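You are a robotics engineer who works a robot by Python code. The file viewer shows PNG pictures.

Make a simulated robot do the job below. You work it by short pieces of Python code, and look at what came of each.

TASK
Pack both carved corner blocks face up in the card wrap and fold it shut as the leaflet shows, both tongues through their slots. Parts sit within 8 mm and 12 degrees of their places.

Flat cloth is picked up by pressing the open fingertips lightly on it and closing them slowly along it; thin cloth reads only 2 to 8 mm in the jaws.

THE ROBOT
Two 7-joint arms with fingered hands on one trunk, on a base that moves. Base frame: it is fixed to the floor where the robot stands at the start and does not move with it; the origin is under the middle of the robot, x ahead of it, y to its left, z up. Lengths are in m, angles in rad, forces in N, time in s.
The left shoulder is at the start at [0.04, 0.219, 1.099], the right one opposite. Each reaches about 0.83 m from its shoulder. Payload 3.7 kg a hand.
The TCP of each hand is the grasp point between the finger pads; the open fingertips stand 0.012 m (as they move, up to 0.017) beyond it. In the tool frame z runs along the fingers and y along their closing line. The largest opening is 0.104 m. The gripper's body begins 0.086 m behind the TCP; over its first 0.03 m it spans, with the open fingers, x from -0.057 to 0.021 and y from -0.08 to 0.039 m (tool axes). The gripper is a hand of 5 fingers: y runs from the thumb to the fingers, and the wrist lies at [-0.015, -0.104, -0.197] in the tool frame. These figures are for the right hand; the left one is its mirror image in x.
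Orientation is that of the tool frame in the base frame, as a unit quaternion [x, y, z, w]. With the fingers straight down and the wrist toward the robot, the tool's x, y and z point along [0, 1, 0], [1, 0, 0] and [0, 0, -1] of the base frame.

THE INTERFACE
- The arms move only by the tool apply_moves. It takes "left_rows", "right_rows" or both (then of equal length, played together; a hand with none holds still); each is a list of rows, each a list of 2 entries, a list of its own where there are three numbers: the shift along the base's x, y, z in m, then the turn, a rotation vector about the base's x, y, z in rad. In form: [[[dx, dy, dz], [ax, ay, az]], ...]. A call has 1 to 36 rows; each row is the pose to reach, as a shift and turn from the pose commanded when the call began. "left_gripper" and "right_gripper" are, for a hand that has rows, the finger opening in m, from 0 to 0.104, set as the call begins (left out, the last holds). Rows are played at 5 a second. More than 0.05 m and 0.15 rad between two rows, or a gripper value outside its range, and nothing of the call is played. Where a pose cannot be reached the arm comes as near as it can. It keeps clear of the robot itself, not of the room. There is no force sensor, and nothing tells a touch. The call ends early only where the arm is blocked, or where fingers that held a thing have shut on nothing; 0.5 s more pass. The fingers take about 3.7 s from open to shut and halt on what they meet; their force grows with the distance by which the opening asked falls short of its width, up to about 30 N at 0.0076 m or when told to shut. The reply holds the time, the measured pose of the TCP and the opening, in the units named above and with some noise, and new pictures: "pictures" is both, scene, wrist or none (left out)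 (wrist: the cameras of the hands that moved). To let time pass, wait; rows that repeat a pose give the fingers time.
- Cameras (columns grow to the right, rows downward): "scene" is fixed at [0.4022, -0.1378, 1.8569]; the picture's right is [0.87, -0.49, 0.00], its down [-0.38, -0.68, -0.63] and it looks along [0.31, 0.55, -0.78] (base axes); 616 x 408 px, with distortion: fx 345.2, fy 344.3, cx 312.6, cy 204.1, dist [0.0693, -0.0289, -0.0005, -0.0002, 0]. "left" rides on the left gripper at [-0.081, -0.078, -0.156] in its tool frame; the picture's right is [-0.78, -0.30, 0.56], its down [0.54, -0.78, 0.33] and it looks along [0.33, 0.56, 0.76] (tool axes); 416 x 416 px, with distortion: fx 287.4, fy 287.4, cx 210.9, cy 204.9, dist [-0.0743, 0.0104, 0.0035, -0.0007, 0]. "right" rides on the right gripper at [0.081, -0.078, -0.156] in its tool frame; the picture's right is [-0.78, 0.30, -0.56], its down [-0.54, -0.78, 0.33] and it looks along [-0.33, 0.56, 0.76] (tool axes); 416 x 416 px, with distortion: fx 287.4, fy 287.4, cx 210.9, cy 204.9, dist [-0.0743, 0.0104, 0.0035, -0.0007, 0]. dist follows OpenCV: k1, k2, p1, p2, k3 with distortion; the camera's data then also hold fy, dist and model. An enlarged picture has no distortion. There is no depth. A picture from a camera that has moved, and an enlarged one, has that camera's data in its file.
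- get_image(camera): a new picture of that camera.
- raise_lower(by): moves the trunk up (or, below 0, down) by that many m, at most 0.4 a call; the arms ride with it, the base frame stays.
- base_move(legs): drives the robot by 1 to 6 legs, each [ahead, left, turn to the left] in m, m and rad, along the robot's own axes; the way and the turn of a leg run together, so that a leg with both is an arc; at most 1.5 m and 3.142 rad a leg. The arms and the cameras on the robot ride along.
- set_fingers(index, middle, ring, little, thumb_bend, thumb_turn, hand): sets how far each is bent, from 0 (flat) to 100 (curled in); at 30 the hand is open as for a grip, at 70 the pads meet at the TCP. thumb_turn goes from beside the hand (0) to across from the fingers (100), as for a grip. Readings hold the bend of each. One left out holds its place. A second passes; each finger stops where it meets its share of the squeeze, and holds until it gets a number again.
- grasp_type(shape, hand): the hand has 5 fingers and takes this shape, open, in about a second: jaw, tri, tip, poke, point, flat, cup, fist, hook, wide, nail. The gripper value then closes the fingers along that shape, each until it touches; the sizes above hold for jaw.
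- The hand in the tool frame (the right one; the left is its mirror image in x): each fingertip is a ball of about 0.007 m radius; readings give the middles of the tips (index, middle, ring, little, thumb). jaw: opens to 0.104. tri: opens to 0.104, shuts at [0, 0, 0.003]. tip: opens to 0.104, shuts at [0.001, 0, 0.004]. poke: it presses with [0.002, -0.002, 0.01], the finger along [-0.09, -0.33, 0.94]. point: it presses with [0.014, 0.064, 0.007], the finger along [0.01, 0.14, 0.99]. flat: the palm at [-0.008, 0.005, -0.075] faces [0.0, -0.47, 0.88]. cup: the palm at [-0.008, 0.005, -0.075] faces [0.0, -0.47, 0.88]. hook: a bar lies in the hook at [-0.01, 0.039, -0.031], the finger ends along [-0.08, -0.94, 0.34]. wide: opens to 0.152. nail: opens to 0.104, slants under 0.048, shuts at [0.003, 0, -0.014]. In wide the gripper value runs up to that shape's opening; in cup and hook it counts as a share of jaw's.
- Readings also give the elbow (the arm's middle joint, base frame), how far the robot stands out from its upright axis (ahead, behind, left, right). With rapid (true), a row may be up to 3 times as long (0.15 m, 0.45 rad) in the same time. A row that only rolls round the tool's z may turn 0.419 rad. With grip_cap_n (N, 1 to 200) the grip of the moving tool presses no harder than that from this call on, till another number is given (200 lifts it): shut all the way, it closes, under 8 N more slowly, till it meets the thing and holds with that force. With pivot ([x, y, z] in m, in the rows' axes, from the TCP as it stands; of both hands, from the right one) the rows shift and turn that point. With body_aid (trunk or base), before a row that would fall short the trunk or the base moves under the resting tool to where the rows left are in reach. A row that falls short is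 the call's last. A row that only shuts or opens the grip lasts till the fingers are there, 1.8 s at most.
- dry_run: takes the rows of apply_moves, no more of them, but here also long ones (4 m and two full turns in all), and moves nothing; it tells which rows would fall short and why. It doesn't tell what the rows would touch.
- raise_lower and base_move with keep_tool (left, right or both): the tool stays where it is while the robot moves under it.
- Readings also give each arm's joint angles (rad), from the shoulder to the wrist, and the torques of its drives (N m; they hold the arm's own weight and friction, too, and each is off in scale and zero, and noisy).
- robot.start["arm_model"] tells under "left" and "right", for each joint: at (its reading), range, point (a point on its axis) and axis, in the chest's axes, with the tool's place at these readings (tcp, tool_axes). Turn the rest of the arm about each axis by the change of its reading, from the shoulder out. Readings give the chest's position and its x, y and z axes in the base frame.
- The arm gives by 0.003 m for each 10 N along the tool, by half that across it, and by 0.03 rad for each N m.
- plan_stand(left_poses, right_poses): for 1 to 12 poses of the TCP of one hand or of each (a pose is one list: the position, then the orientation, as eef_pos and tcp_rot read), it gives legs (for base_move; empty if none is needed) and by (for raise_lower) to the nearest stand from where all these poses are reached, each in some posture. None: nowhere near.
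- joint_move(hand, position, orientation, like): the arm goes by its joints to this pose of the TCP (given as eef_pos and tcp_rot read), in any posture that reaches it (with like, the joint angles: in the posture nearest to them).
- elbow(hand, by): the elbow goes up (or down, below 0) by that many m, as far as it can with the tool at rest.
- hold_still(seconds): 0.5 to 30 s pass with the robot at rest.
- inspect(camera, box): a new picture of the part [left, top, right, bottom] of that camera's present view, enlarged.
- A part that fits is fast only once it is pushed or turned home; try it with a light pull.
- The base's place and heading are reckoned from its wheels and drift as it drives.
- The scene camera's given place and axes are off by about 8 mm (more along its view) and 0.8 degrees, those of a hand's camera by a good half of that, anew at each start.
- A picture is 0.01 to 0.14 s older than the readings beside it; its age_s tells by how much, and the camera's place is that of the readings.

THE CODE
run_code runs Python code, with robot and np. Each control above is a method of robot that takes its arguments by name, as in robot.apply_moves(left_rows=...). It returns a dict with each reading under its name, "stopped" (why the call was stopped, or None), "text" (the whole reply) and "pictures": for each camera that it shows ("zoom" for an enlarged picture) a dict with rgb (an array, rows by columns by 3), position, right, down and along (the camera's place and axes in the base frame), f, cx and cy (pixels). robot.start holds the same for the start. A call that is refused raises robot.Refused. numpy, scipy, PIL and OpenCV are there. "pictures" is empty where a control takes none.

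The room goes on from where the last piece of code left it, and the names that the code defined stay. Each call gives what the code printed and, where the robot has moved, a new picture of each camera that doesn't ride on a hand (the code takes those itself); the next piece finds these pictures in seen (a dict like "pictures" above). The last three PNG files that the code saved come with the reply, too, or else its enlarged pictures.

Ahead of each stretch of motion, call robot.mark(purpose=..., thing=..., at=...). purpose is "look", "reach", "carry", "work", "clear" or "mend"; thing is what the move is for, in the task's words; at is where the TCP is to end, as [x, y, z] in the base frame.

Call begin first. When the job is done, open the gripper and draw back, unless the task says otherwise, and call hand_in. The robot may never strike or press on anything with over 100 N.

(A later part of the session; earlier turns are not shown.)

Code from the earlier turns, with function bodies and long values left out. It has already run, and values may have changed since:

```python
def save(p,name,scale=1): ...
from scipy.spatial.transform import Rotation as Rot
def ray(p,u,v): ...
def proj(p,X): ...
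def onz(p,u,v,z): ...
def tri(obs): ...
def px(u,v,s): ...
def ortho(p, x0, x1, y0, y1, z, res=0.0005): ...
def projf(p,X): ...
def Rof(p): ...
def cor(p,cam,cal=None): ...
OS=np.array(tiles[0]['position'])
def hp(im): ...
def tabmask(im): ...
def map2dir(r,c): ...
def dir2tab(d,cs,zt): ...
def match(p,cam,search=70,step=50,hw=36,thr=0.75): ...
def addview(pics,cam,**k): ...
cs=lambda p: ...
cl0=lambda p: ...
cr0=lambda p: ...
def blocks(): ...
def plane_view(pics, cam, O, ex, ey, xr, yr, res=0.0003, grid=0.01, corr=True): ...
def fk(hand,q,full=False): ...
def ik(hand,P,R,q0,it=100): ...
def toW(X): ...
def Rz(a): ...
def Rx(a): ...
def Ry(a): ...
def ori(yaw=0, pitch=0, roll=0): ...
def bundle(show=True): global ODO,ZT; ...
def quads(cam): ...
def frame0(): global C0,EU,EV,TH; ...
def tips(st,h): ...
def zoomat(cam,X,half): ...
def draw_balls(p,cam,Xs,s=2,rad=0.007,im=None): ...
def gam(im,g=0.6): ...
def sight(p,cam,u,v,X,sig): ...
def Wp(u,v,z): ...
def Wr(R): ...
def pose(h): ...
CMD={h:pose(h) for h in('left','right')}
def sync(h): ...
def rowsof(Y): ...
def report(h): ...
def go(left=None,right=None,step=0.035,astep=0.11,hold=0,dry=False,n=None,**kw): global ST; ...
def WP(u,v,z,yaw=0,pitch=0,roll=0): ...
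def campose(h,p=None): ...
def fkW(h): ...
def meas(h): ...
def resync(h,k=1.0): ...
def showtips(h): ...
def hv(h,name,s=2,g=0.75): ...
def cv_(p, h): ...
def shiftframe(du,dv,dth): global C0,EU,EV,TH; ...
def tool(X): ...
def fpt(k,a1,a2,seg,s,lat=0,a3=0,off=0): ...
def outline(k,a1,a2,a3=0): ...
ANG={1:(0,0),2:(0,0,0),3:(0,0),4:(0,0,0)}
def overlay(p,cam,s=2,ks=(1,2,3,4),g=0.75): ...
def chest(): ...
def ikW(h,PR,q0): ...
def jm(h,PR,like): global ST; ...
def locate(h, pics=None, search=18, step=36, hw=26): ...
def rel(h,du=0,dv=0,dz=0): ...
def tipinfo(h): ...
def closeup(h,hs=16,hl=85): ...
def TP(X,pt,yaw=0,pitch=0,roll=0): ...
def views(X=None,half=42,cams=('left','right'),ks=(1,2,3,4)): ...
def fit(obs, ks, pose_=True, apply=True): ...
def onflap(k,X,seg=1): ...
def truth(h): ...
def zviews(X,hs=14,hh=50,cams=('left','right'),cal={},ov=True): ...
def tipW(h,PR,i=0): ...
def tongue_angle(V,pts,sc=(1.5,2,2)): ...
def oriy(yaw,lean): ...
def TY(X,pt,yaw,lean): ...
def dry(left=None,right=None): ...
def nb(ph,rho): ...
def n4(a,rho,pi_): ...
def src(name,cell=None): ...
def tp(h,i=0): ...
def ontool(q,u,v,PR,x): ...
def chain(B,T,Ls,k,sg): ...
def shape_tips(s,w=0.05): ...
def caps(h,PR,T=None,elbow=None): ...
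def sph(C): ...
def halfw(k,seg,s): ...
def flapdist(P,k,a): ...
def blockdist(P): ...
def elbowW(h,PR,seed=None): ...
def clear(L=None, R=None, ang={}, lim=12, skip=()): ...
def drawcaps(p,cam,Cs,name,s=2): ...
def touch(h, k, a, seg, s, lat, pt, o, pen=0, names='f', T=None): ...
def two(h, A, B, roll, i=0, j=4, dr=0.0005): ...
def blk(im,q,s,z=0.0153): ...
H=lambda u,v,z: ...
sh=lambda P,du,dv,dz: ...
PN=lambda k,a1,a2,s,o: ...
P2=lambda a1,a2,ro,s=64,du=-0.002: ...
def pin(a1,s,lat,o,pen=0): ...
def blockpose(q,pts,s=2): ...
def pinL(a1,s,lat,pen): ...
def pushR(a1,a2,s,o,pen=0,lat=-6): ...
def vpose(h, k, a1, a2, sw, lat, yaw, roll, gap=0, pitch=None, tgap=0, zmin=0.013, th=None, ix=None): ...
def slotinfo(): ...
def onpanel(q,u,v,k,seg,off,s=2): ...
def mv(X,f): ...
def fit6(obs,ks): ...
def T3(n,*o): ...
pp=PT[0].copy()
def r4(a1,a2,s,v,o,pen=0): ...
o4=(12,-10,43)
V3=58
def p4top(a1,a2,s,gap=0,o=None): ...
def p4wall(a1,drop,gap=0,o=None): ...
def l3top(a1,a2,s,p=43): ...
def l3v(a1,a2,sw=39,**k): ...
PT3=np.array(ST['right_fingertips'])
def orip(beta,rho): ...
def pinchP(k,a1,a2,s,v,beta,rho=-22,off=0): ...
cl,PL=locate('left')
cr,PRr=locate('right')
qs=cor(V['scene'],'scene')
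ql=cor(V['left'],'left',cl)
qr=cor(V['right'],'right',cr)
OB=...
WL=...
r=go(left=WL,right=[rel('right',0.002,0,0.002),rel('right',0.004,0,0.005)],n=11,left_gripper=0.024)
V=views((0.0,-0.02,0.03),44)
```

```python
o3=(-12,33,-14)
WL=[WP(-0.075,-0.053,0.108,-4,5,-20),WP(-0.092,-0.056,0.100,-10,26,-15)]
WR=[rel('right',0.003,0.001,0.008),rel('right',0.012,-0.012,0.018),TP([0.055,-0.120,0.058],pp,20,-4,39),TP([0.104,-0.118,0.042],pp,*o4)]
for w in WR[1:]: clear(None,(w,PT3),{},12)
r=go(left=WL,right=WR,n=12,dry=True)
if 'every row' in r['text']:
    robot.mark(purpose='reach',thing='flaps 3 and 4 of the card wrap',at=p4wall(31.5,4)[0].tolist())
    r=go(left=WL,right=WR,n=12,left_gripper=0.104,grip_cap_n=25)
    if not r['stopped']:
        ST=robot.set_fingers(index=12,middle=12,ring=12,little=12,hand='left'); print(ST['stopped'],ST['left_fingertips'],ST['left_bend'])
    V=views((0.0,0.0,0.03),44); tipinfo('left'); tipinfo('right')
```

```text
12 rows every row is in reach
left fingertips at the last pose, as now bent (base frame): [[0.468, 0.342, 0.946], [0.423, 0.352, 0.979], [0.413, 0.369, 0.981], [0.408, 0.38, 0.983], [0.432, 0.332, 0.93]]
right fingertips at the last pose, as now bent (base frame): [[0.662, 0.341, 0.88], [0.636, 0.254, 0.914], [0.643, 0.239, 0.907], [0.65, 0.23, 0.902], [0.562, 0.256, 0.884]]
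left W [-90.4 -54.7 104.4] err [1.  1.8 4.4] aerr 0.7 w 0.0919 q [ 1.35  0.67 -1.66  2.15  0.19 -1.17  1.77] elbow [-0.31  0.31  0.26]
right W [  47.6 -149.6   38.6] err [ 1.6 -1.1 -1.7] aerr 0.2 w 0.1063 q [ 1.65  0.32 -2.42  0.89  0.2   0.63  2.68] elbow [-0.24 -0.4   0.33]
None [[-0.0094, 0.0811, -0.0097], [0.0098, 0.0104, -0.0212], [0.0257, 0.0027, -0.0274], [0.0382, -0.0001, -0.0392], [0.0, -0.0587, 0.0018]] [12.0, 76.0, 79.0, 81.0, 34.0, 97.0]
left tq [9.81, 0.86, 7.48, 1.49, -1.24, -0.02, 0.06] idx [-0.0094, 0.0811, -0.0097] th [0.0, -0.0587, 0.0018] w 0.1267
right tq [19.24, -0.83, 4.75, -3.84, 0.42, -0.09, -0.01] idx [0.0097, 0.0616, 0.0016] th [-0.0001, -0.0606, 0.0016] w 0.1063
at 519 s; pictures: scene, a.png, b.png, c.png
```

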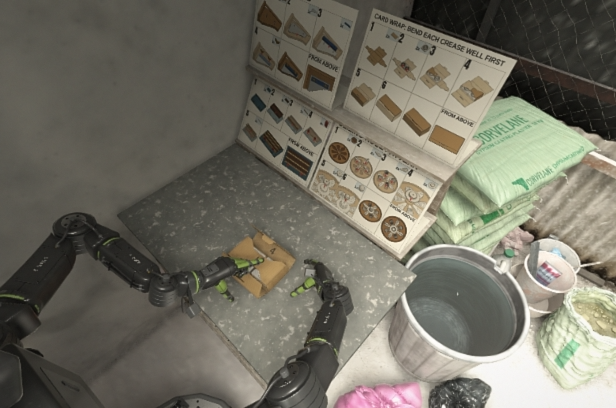

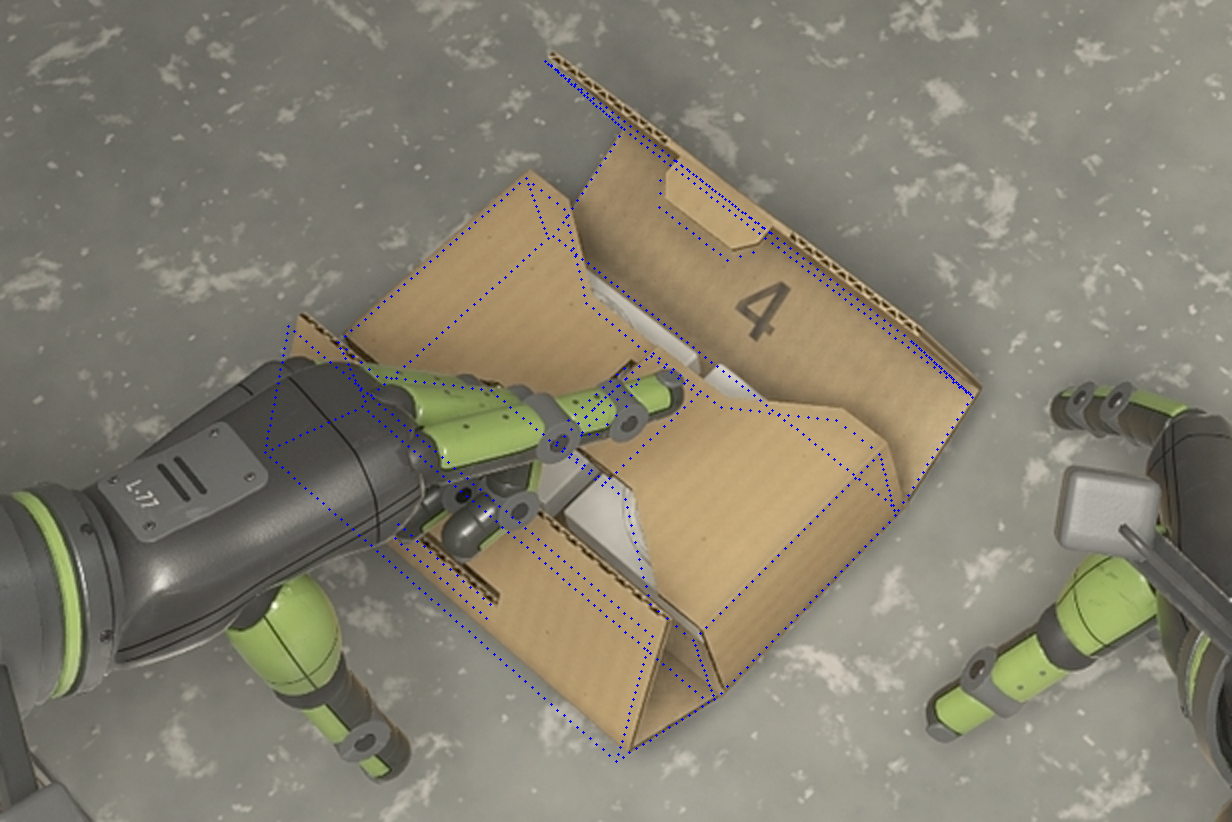

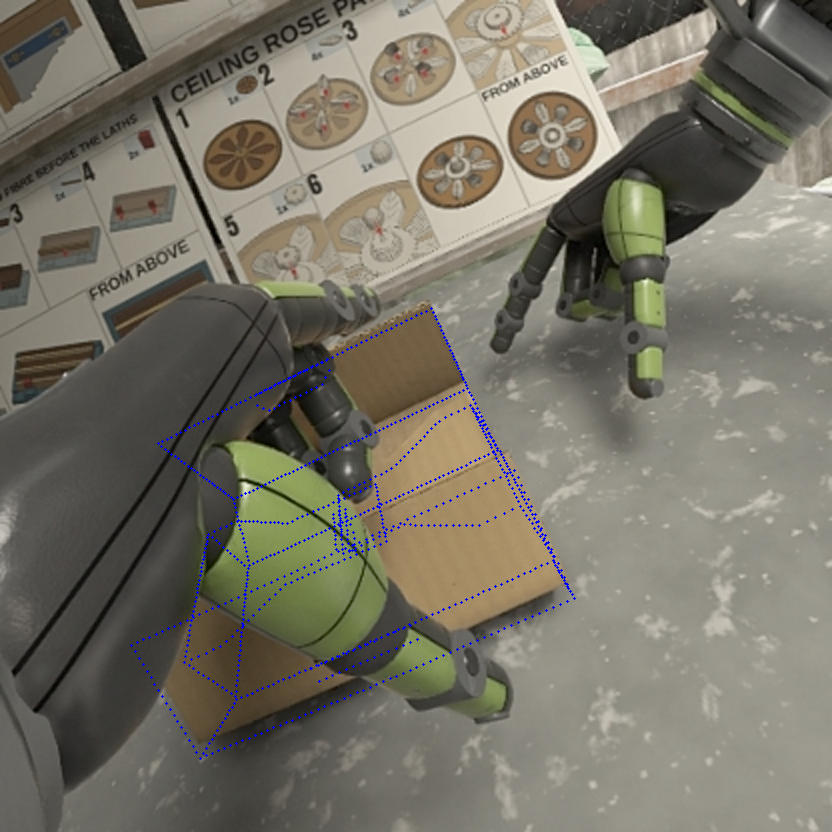

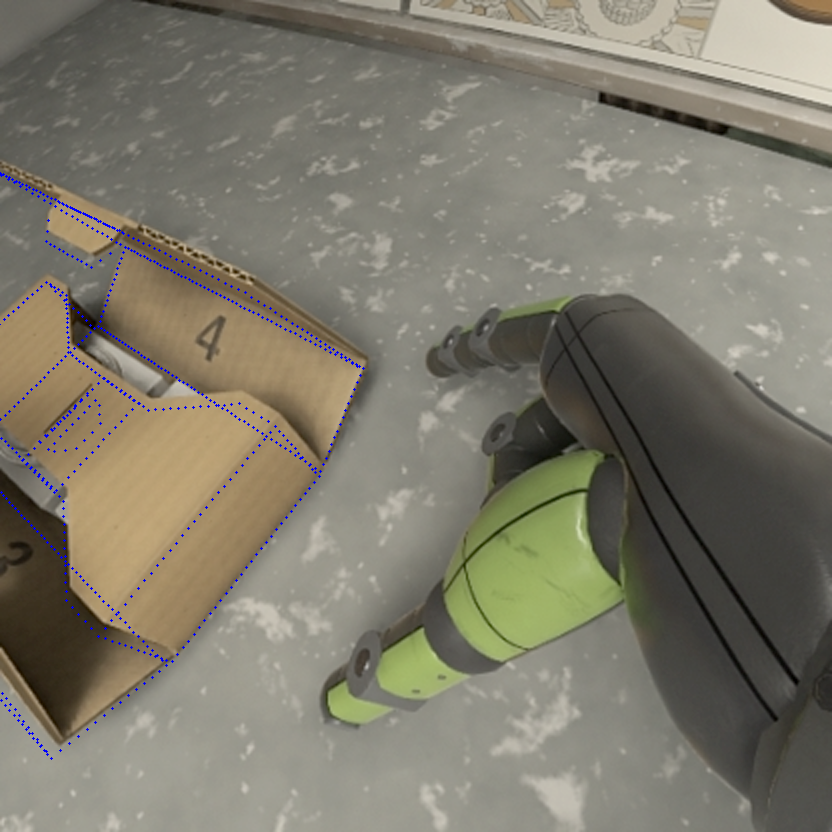

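```python
cl,PL=locate('left'); cr,PRr=locate('right')
qs=cor(V['scene'],'scene'); ql=cor(V['left'],'left',cl); qr=cor(V['right'],'right',cr)
OB=[(qs,2,706,627,2,1,0,-45.4,-1),(qs,2,887,443,2,1,0,45.4,-1),(qs,2,724,692,2,0,0,-45.4,0),(qs,2,903,508,2,0,0,45.4,0),(qs,2,531,170,1,1,0,-45.4,-1),(qs,2,343,336,1,1,0,45.4,-1),(qs,2,629,488,2,1,55,-23.2,-1),(qs,2,725,395,2,1,55,23.2,-1),(qs,2,591,295,1,1,55,-23.2,-1),
(qs,2,667,621,3,1,59.4,88.4,0),(qs,2,631,752,3,1,0,88.4,0),(qs,2,301,315,3,1,59.4,-88.4,0),(qs,2,550,54,4,1,78.2,88.4,0),(qs,2,921,331,4,1,78.2,-88.4,0),(qs,2,982,387,4,1,0,-88.4,0),
(ql,2,565,585,3,1,0,88.4,-1),(ql,2,508,450,3,1,59.4,88.4,0),(ql,2,430,304,4,1,78.2,-88.4,0),(ql,2,200,743,3,1,0,-88.4,-1),
(qr,2,61,742,3,1,0,88.4,0),(qr,2,368,360,4,1,0,-88.4,0),(qr,2,254,279,4,1,78.2,-88.4,0),(qr,2,103,622,2,1,0,-45.4,-1),(qr,2,172,656,2,0,0,-45.4,0),(qr,2,48,275,1,1,0,-45.4,-1)]
x=fit6(OB,[1,2,3,4]); x=fit(OB,[1,2,3,4])
zs_=zoomat('scene',Wp(0.01,0,0.03),18); save(blk(overlay(zs_,'scene',2,ks=()),cor(zs_,'scene'),2),'a.png')
zr_=zoomat('right',Wp(0.01,0,0.03),55); save(blk(overlay(zr_,'right',2,ks=()),cor(zr_,'right',cr),2),'c.png')
g=robot.get_image(camera='left'); print({k:g[k] for k in g if 'left_bend' in k or 'left_fingertips' in k}); save(overlay(g['pictures']['left'],'left'),'b.png')
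```

```text
left 135 true TCP [-91.7 -55.1 102.8]
right 433 true TCP [  46.  -149.4   37.7]
shift [ 3.3 -0.5  0.4] rx,ry,rz [-0.1  0.2  0.4] {1: [83.1, 98.1], 2: [97.1, 82.0, 90.0], 3: [30.8, 86.0], 4: [30.4, 79.4, 90.0]} res [1.7 0.3 0.2 0.2 0.5 0.3 1.1 0.6 0.3 0.2 1.3 0.3 0.9 0.3 0.8 2.  1.1 1.1 1.1 1.4 0.  0.7 0.  2.9 0.3]
shift [ 3.43 -0.31  0.41] {1: [83.1, 98.0], 2: [97.2, 81.6, 90.0], 3: [31.4, 85.3], 4: [30.6, 79.0, 90.0]} res mm [2.  0.5 0.1 0.2 0.6 0.2 0.9 0.5 0.2 0.2 1.2 0.2 0.8 0.3 0.9 1.8 1.3 1.  1.  0.9 0.1 0.8 0.3 3.2 0.2]
frame [0.5218 0.4189 0.8385] 19.401510119171313
{}
at 519 s; pictures: a.png, c.png, b.png
```

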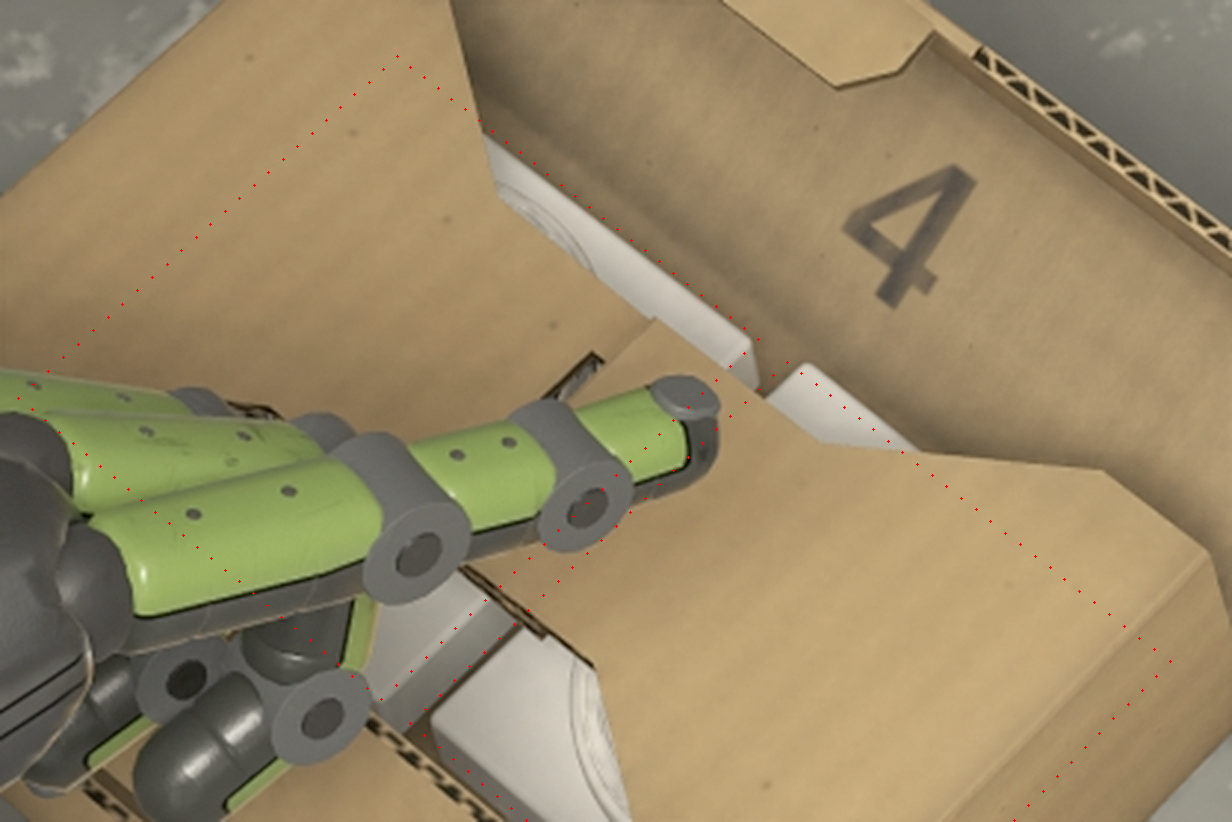

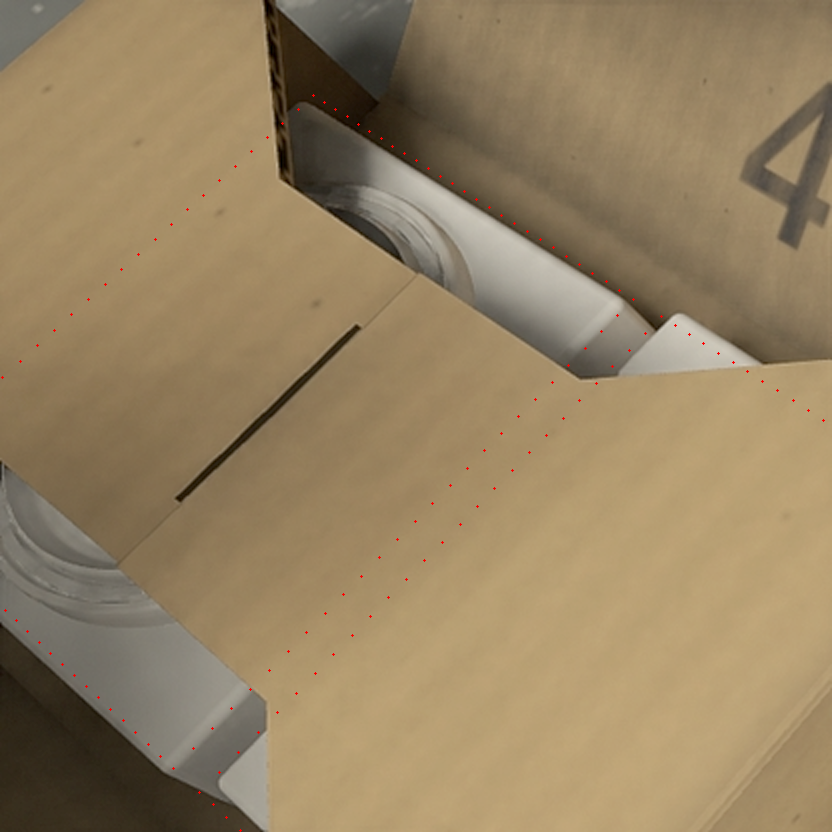

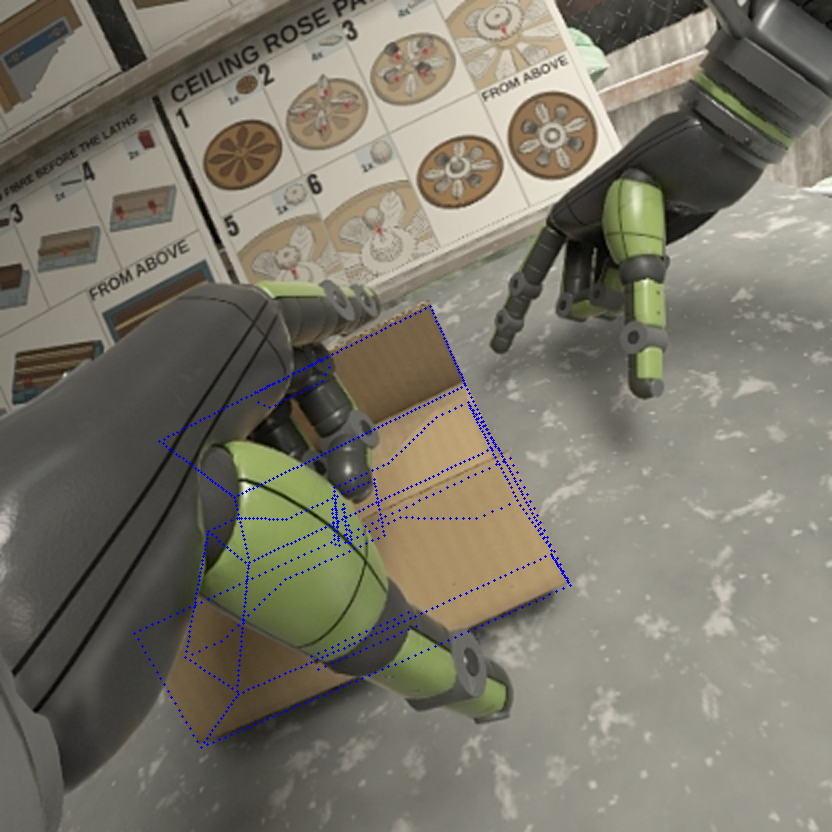

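```python
pp=tp('right',0); PT3=np.array(ST['right_fingertips']); tL=tp('left',4)
def l3wall(a1,drop,gap=0,o=None):
    c=fpt(3,a1,0,1,0,V3); return TP(c+np.array([-(9.0+gap),0,-drop])/1000,tL,*(o or o3))
R0=sh(p4wall(30.6,3.5,5),0,0,0.0015); L1=l3wall(31.4,0,38)
TL=np.array(ST['left_fingertips'])*[-1,1,1]
clear((L1,TL),(R0,PT3),{},12)
r=go(left=[L1],right=[sh(R0,0.003,-0.025,0.005),R0],n=8,dry=True)
if 'every row' in r['text']:
    r=go(left=[L1],right=[sh(R0,0.003,-0.025,0.005),R0],n=8)
    print(ST['left_fingertips'],ST['left_bend'])
    cl,PL=locate('left'); cr,PRr=locate('right')
    print(tipW('left',PL,4),(toW(L1[0]+L1[1]@tL)*1000).round(1),tipW('right',PRr,0),(toW(R0[0]+R0[1]@pp)*1000).round(1)); tipinfo('left'); tipinfo('right')
    V=views((0.0,-0.01,0.03),46)
```

```text
L-F3: f11 1,f12 2,f21 4,f22 6 | R-F4: f02 5 | hands f02/t0 67
8 rows every row is in reach
left fingertips at the last pose, as now bent (base frame): [[0.524, 0.35, 0.952], [0.457, 0.352, 0.919], [0.445, 0.366, 0.917], [0.435, 0.378, 0.921], [0.414, 0.322, 0.866]]
right fingertips at the last pose, as now bent (base frame): [[0.64, 0.39, 0.862], [0.623, 0.308, 0.9], [0.629, 0.293, 0.893], [0.636, 0.284, 0.888], [0.549, 0.309, 0.87]]
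left W [-83.5 -58.5  61.1] err [0.4 1.9 3.7] aerr 0.6 w 0.1283 q [ 1.19  0.64 -1.7   2.07 -0.13 -1.13  1.85] elbow [-0.32  0.31  0.22]
right W [ 44.8 -94.8  26.6] err [-1.  -2.6  0.5] aerr 0.3 w 0.1063 q [ 1.57  0.22 -2.31  0.79  0.04  0.59  2.81] elbow [-0.24 -0.36  0.3 ]
[[-0.0097, 0.0829, -0.0111], [0.0106, 0.0782, -0.0017], [0.0307, 0.0695, -0.0073], [0.0442, 0.0508, -0.021], [0.0, -0.0587, 0.0018]] [11.0, 19.0, 24.0, 40.0, 34.0, 98.0]
left 161 true TCP [-84.2 -59.   59.8]
right 425 true TCP [ 45.  -94.1  25.4]
[-133.5  -57.2   27.8] [-133.4  -58.    24.9] [100.6 -66.1  23. ] [102.5 -65.   23.7]
left tq [9.8, 1.18, 7.01, 2.46, -1.32, -0.14, 0.05] idx [-0.0097, 0.0829, -0.0111] th [0.0, -0.0587, 0.0018] w 0.1283
right tq [19.6, -0.89, 5.05, -4.04, 0.37, -0.14, -0.02] idx [0.0097, 0.0616, 0.0016] th [-0.0001, -0.0606, 0.0016] w 0.1063
at 522 s; pictures: scene, a.png, b.png, c.png
```

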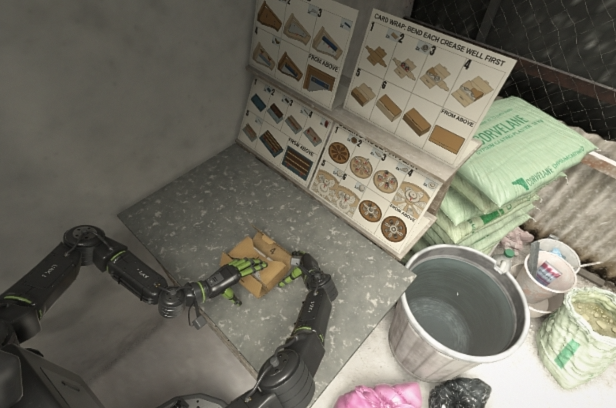

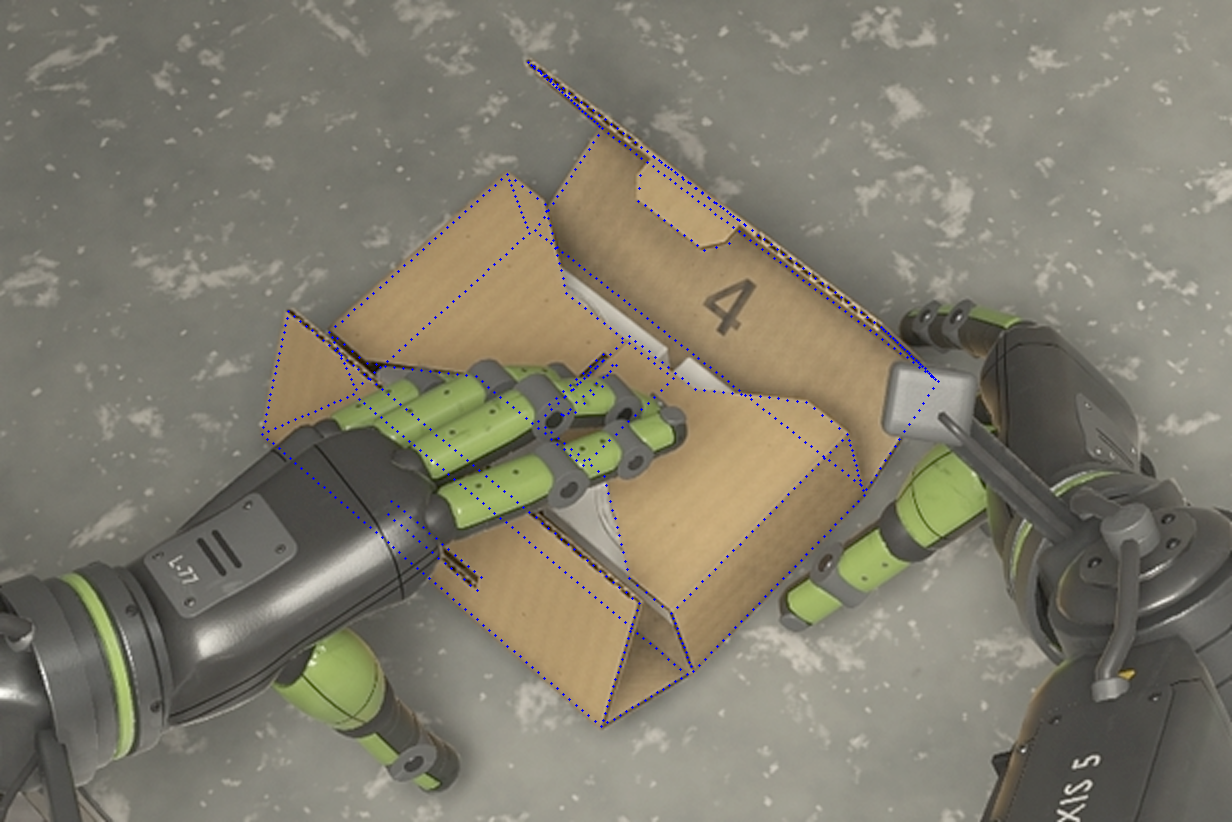

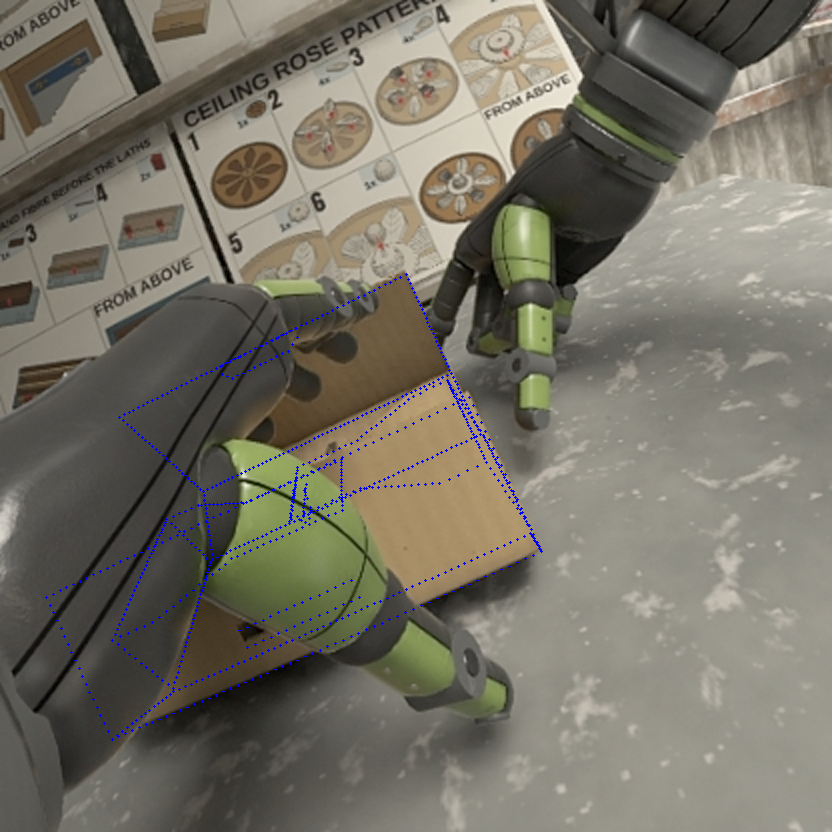

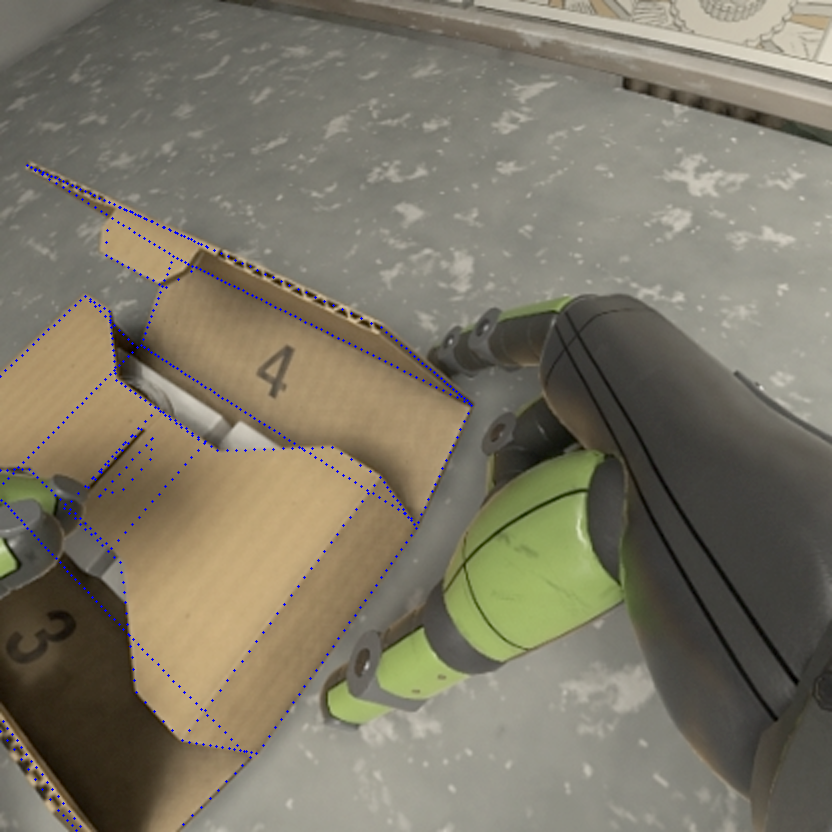

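```python
TL=np.array(ST['left_fingertips'])*[-1,1,1]; TL2=TL.copy(); TL2[3]=[-0.047,0.068,-0.026]
for o in [(-12,35,-10),(-12,40,-8)]:
  for a3,a4,d3,d4 in [(31.4,30.6,5,3.5),(45,42,5,4),(58,52,5,4),(75,54,6,4),(90,55,7,4),(90,70,7,6),(90,90,7,7)]:
    print(o,a3,a4,end=' '); clear((l3wall(a3,d3,0,o),TL2),(p4wall(a4,d4),PT3),{3:(a3,85.5),4:(a4,79,90)},14,skip=('t2','f02'))
    P,r_,N=sph(caps('left',l3wall(a3,d3,0,o),TL2)); d=flapdist(P,4,(a4,79,90))-r_; print('    F4 min',round(d.min()*1000),N[d.argmin()])
```

```text
(-12, 35, -10) 31.4 30.6 R-F4: f01 8,f10 14 | hands f02/t0 57
    F4 min 30 f22
(-12, 35, -10) 45 42 L-F4: f12 12,f22 12 | R-F4: f01 8,f10 13,f11 14 | hands f02/t0 58
    F4 min 12 f12
(-12, 35, -10) 58 52 L-F4: f12 8,f22 3 | R-F4: f01 8,f10 12,f11 13 | hands f02/palm 58
    F4 min 3 f22
(-12, 35, -10) 75 54 R-F4: f01 8,f10 12,f11 13 | hands t2/t2 51
    F4 min 15 f22
(-12, 35, -10) 90 55 R-F4: f01 8,f10 12,f11 13 | hands t2/t2 44
    F4 min 25 f22
(-12, 35, -10) 90 70 R-F4: f01 7,f10 12,f11 13 | hands t2/t2 40
    F4 min 43 f22
(-12, 35, -10) 90 90 R-F2: f01 13 | R-F4: f01 7,f10 12,f11 13 | hands t2/t2 38
    F4 min 28 t2
(-12, 40, -8) 31.4 30.6 R-F4: f01 8,f10 14 | hands f02/t0 62
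    F4 min 39 f22
(-12, 40, -8) 45 42 R-F4: f01 8,f10 13,f11 14 | hands f02/t0 62
    F4 min 22 f22
(-12, 40, -8) 58 52 L-F4: f22 14 | R-F4: f01 8,f10 12,f11 13 | hands t2/t2 60
    F4 min 14 f22
(-12, 40, -8) 75 54 R-F4: f01 8,f10 12,f11 13 | hands t2/t2 51
    F4 min 19 f22
(-12, 40, -8) 90 55 R-F4: f01 8,f10 12,f11 13 | hands t2/t2 44
    F4 min 27 f22
(-12, 40, -8) 90 70 R-F4: f01 7,f10 12,f11 13 | hands t2/t2 40
    F4 min 47 f22
(-12, 40, -8) 90 90 R-F2: f01 13 | R-F4: f01 7,f10 12,f11 13 | hands t2/t2 38
    F4 min 28 t2
at 522 s; pictures: none, as the robot has not moved
```

```python
o3=(-12,39,-10); dzL=-0.0025
WL=[sh(l3wall(31.4,3,3),0,-0.002,dzL)]; 
robot.mark(purpose='work',thing='flaps 3 and 4 of the card wrap',at=l3wall(90,6)[0].tolist())
LS=[sh(l3wall(31.4,3,20,(-12,36,-12)),0,-0.001,dzL),sh(l3wall(31.4,3,8),0,-0.002,dzL),sh(l3wall(31.4,3,1),0,-0.003,dzL)]+[sh(l3wall(a,3,-g),0,-0.003,dzL) for a,g in [(34,0.7),(38,1.5),(42,2.2),(46,2.8),(50,3.3),(54,3.7),(58,4),(62,4)]]
RS=[CMD['right'],CMD['right'],sh(p4wall(30.6,3,1),0,0,0.001)]+[sh(p4wall(a,3,-g),0,0.001,0.001) for a,g in [(33,1.5),(36,3.5),(39,5),(42,6.5),(45,7.7),(47,8.7),(49,9.5),(50,9.5)]]
def play(L=None,R=None,**kw):
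    global ST
    a={}
    for h,W in(('left',L),('right',R)):
        if W is not None: a[h+'_rows']=[[(P[0]-CMD[h][0]).tolist(),Rot.from_matrix(P[1]@CMD[h][1].T).as_rotvec().tolist()] for P in W]
    r=robot.apply_moves(**a,**kw); ST=r
    for h,W in(('left',L),('right',R)):
        if W is not None:
            CMD[h]=(np.array(W[-1][0]),np.array(W[-1][1])); report(h)
            if r['stopped']: sync(h)
    if r['stopped']: print('STOPPED',r['stopped'])
    return r
print(src('rowsof'))
r=play(LS,RS)
ANG[3]=(62,85.5); ANG[4]=(50,79,90)
V=views((0.0,-0.01,0.03),44); tipinfo('left'); tipinfo('right')
```

```text
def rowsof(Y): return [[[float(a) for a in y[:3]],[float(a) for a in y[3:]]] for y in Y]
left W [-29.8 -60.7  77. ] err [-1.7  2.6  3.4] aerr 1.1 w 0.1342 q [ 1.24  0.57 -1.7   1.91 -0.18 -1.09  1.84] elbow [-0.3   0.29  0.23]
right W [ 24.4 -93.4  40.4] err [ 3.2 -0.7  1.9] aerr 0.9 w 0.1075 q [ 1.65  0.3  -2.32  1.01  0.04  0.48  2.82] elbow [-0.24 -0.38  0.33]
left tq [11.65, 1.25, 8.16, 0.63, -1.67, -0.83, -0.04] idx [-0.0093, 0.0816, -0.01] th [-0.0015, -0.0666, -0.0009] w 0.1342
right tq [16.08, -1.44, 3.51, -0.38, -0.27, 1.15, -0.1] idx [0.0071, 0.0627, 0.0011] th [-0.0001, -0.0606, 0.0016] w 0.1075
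at 525 s; pictures: scene, a.png, b.png, c.png
```

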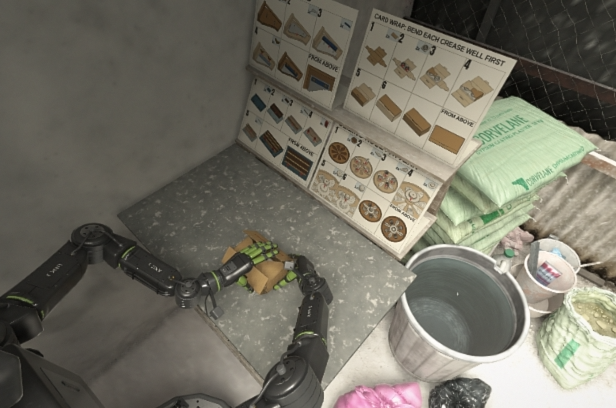

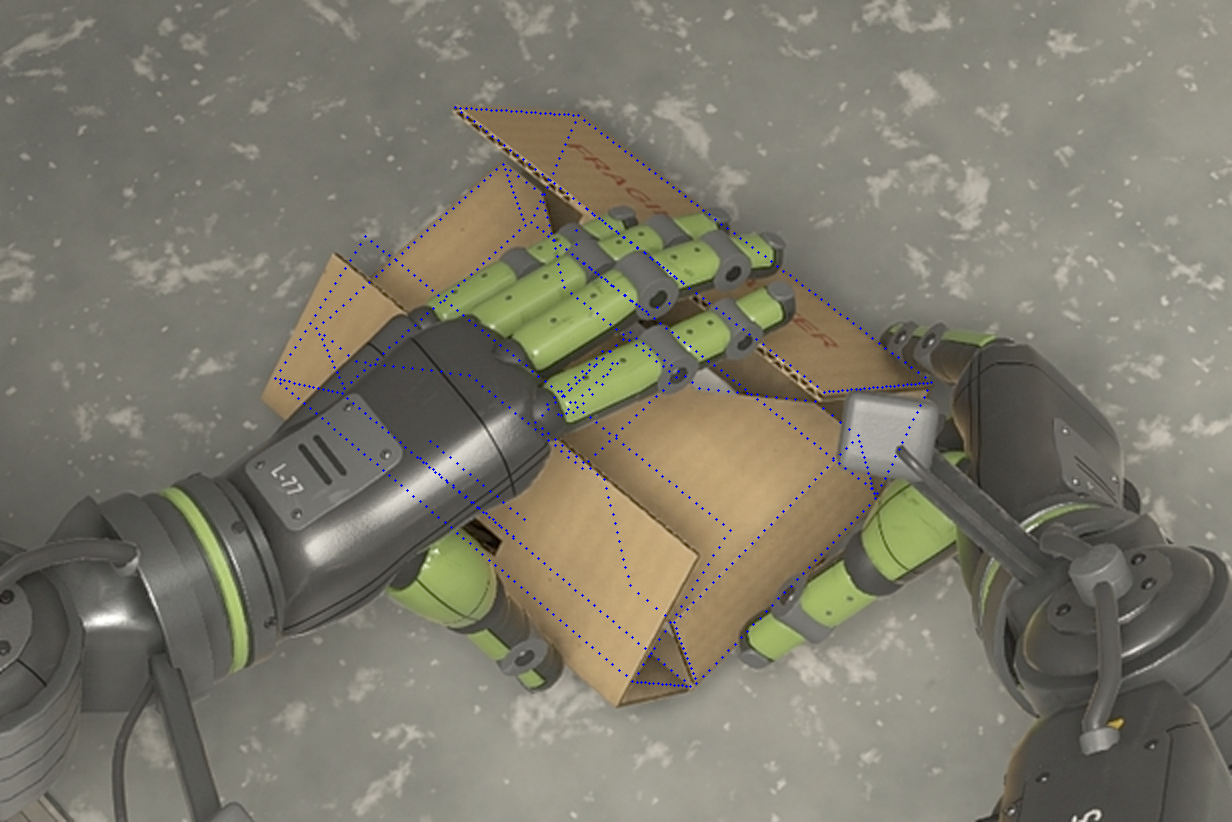

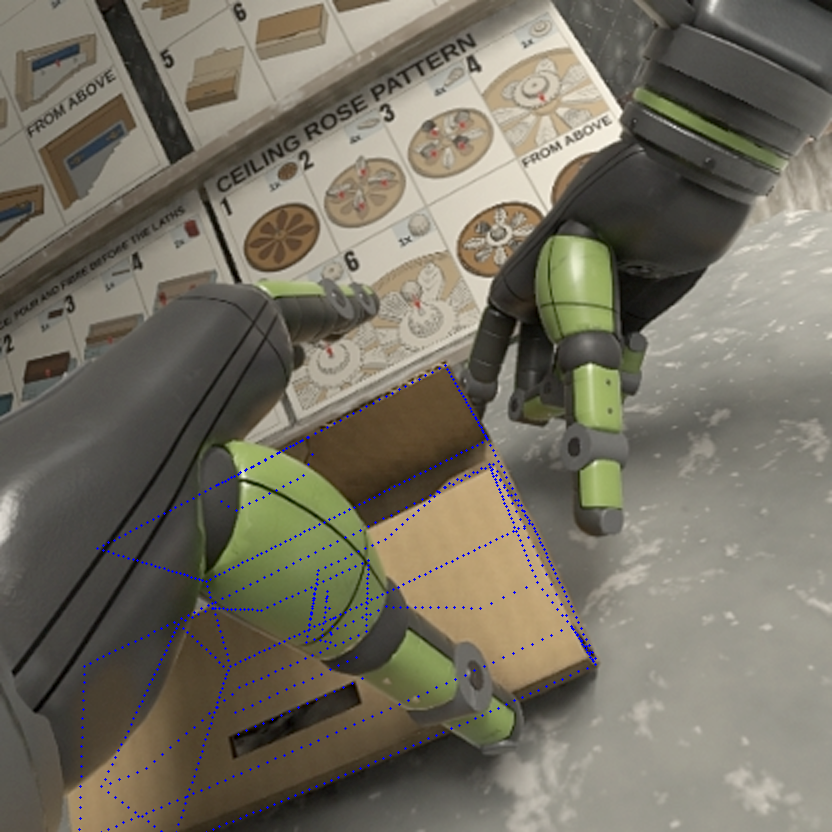

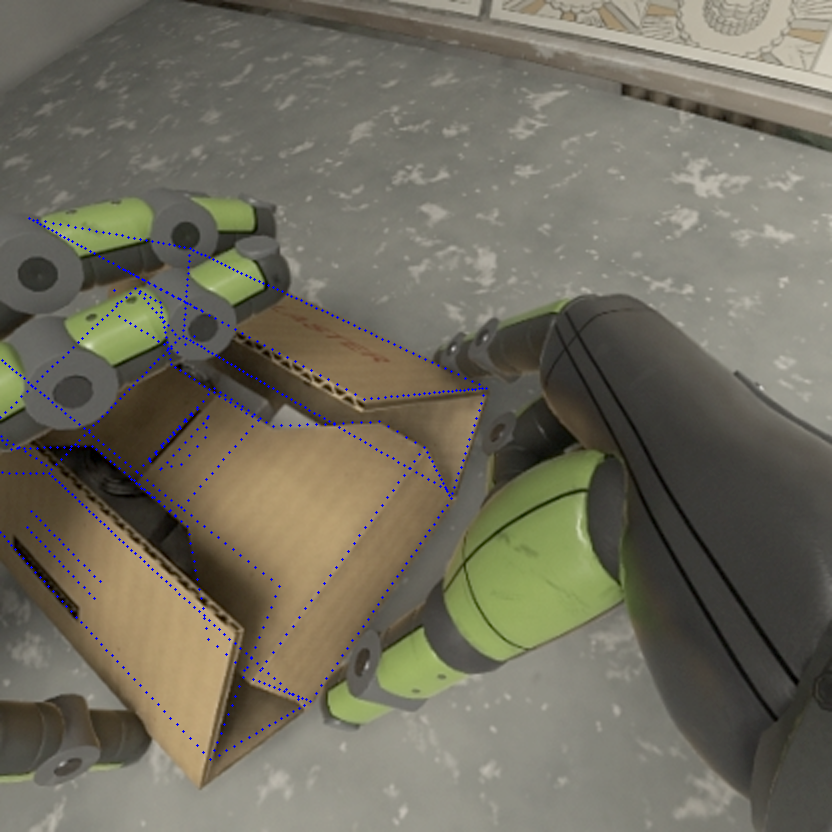

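```python
cl,PL=locate('left'); cr,PRr=locate('right')
qs=cor(V['scene'],'scene'); ql=cor(V['left'],'left',cl); qr=cor(V['right'],'right',cr)
OB=[(qs,2,695,688,2,0,0,-45.4,0),(qs,2,676,621,2,1,0,-45.4,-1),(qs,2,505,163,1,1,0,-45.4,-1),
(qs,2,698,554,3,1,59.4,88.4,0),(qs,2,619,707,3,1,0,88.4,0),(qs,2,335,254,3,1,59.4,-88.4,0),(qs,2,262,399,3,1,0,-88.4,0),(qs,2,454,108,4,1,78.2,88.4,0),(qs,2,819,396,4,1,78.2,-88.4,0),(qs,2,931,383,4,1,0,-88.4,0),(qs,2,577,115,4,1,0,88.4,0),
(ql,2,594,660,3,1,0,88.4,-1),(ql,2,444,366,4,1,78.2,-88.4,0),
(qr,2,202,788,3,1,0,88.4,0),(qr,2,240,632,3,1,59.4,88.4,0),(qr,2,486,390,4,1,0,-88.4,0),(qr,2,361,407,4,1,78.2,-88.4,0),(qr,2,306,707,2,0,0,-45.4,0),(qr,2,453,496,2,0,0,45.4,0)]
x=fit6(OB,[3,4]); x=fit(OB,[3,4])
print(tipW('left',PL,4),fpt(3,ANG[3][0],0,1,0)*1000,tipW('right',PRr,0),fpt(4,ANG[4][0],0,1,0)*1000)
```

```text
Traceback (most recent call last):
  File "code244", line 1, in <module>
    cl,PL=locate('left'); cr,PRr=locate('right')
          ~~~~~~^^^^^^^^
  File "code34", line 6, in locate
    for p in pics: o+=match(p,h,search=search,step=step,hw=hw)
                      ~~~~~^^^^^^^^^^^^^^^^^^^^^^^^^^^^^^^^^^^
  File "code8", line 34, in match
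    P=dir2tab(map2dir(rr,cc),CAL['scene'],ZT)
              ~~~~~~~^^^^^^^
  File "code8", line 27, in map2dir
    d=(P-OS)@RS; return d/np.linalg.norm(d,axis=-1,keepdims=True)
      ~~~~~~^~~
ValueError: setting an array element with a sequence. The requested array has an inhomogeneous shape after 3 dimensions. The detected shape was (11, 2, 3) + inhomogeneous part.
at 525 s; pictures: 2041_zoom.png, 2042_zoom.png, 2043_zoom.png
```

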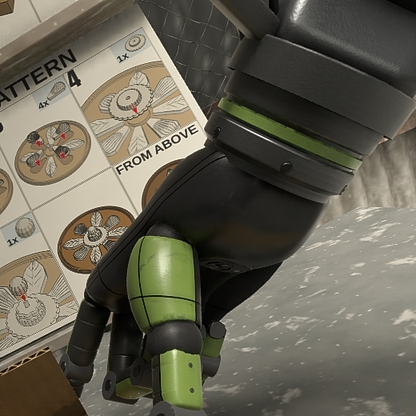

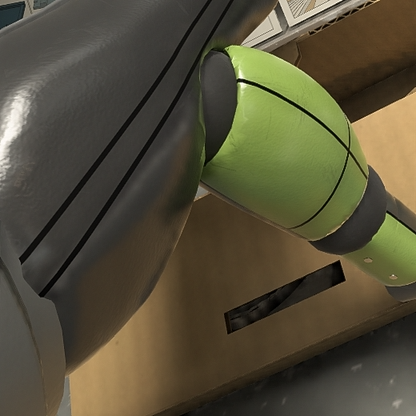

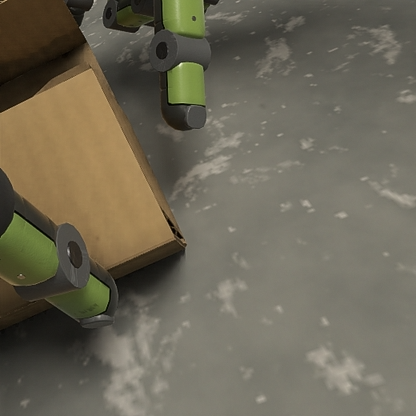

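```python
print(src('dir2tab'),src('map2dir'))
RS=Rof(robot.start['pictures']['scene']); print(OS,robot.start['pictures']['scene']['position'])
cl,PL=locate('left'); cr,PRr=locate('right')
qs=cor(V['scene'],'scene'); ql=cor(V['left'],'left',cl); qr=cor(V['right'],'right',cr)
OB=[(qs,2,695,688,2,0,0,-45.4,0),(qs,2,676,621,2,1,0,-45.4,-1),(qs,2,505,163,1,1,0,-45.4,-1),
(qs,2,698,554,3,1,59.4,88.4,0),(qs,2,619,707,3,1,0,88.4,0),(qs,2,335,254,3,1,59.4,-88.4,0),(qs,2,262,399,3,1,0,-88.4,0),(qs,2,454,108,4,1,78.2,88.4,0),(qs,2,819,396,4,1,78.2,-88.4,0),(qs,2,931,383,4,1,0,-88.4,0),(qs,2,577,115,4,1,0,88.4,0),
(ql,2,594,660,3,1,0,88.4,-1),(ql,2,444,366,4,1,78.2,-88.4,0),
(qr,2,202,788,3,1,0,88.4,0),(qr,2,240,632,3,1,59.4,88.4,0),(qr,2,486,390,4,1,0,-88.4,0),(qr,2,361,407,4,1,78.2,-88.4,0),(qr,2,306,707,2,0,0,-45.4,0),(qr,2,453,496,2,0,0,45.4,0)]
x=fit6(OB,[3,4]); x=fit(OB,[3,4])
print(tipW('left',PL,4),fpt(3,ANG[3][0],0,1,0)*1000,tipW('right',PRr,0),fpt(4,ANG[4][0],0,1,0)*1000)
save(overlay(V['scene'],'scene'),'a.png')
```

```text
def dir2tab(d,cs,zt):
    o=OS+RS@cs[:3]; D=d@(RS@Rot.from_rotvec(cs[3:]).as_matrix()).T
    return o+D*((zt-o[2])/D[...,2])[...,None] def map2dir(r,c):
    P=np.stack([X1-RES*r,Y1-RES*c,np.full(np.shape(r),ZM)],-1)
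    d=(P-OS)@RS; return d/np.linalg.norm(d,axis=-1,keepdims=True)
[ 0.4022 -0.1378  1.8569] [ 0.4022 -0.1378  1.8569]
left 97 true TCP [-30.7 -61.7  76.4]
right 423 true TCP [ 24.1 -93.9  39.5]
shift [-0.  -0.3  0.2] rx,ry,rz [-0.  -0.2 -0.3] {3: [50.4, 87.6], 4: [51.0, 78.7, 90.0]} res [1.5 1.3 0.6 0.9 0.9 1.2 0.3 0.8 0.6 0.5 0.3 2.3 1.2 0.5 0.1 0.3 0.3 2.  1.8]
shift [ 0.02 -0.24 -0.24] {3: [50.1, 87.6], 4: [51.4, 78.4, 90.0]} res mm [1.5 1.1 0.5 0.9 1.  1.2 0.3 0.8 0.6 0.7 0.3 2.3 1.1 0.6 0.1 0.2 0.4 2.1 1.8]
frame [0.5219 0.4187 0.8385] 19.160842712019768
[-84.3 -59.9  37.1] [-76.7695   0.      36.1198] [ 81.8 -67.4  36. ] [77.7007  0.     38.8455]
at 525 s; pictures: a.png
```

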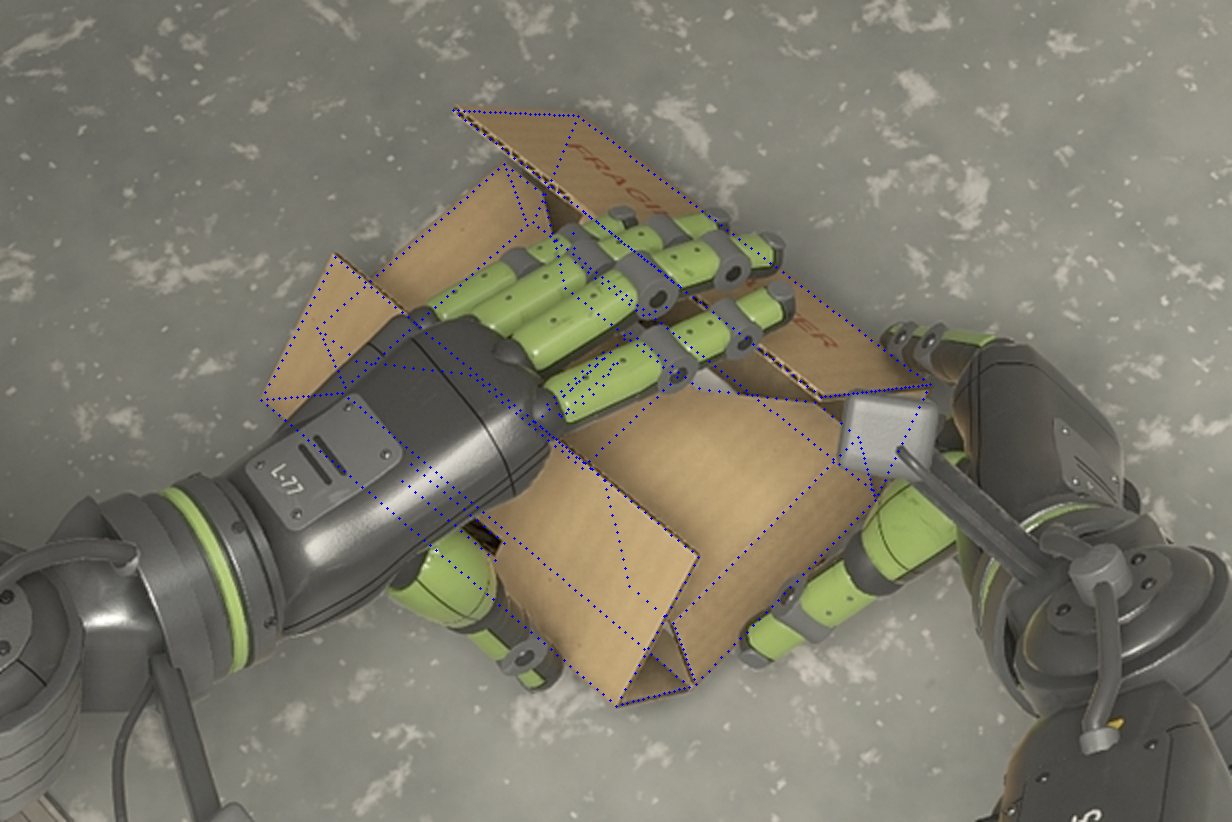

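```python
LQ=[rel('left',u/1000,0,z/1000) for u,z in [(2.6,1.3),(5.2,2.5),(7.8,3.4),(10.3,4.0),(13.2,4.4),(16.1,4.6),(20,4.6),(23.8,4.5),(27,4.3),(29,4.2)]]
RQ=[rel('right',-u/1000,0,z/1000) for u,z in [(0.8,0),(1.6,0),(2.2,0),(2.5,0),(2.5,0),(2.5,0),(2.8,0.2),(3.4,0.6),(4.2,1.2),(5,1.8)]]
r=play(LQ,RQ)
ANG[3]=(87,86); ANG[4]=(55,79,90)
V=views((0.0,-0.01,0.03),44); tipinfo('left'); tipinfo('right')
```

```text
left W [ -0.6 -61.1  80.8] err [-1.6  2.1  3. ] aerr 1.2 w 0.1349 q [ 1.26  0.54 -1.68  1.8  -0.14 -1.    1.82] elbow [-0.3   0.28  0.23]
right W [ 18.7 -92.3  43.2] err [ 1.9 -0.3  2.9] aerr 1.0 w 0.1075 q [ 1.67  0.31 -2.33  1.06  0.04  0.45  2.82] elbow [-0.24 -0.39  0.34]
left tq [11.13, 1.42, 7.62, -0.19, -1.58, -0.7, -0.06] idx [-0.009, 0.0836, -0.0106] th [-0.0023, -0.0671, -0.0011] w 0.1349
right tq [15.38, -2.75, 3.37, -0.43, -0.23, 1.32, -0.11] idx [0.0055, 0.063, 0.0011] th [-0.0001, -0.0606, 0.0016] w 0.1075
at 527 s; pictures: scene, a.png, b.png, c.png
```

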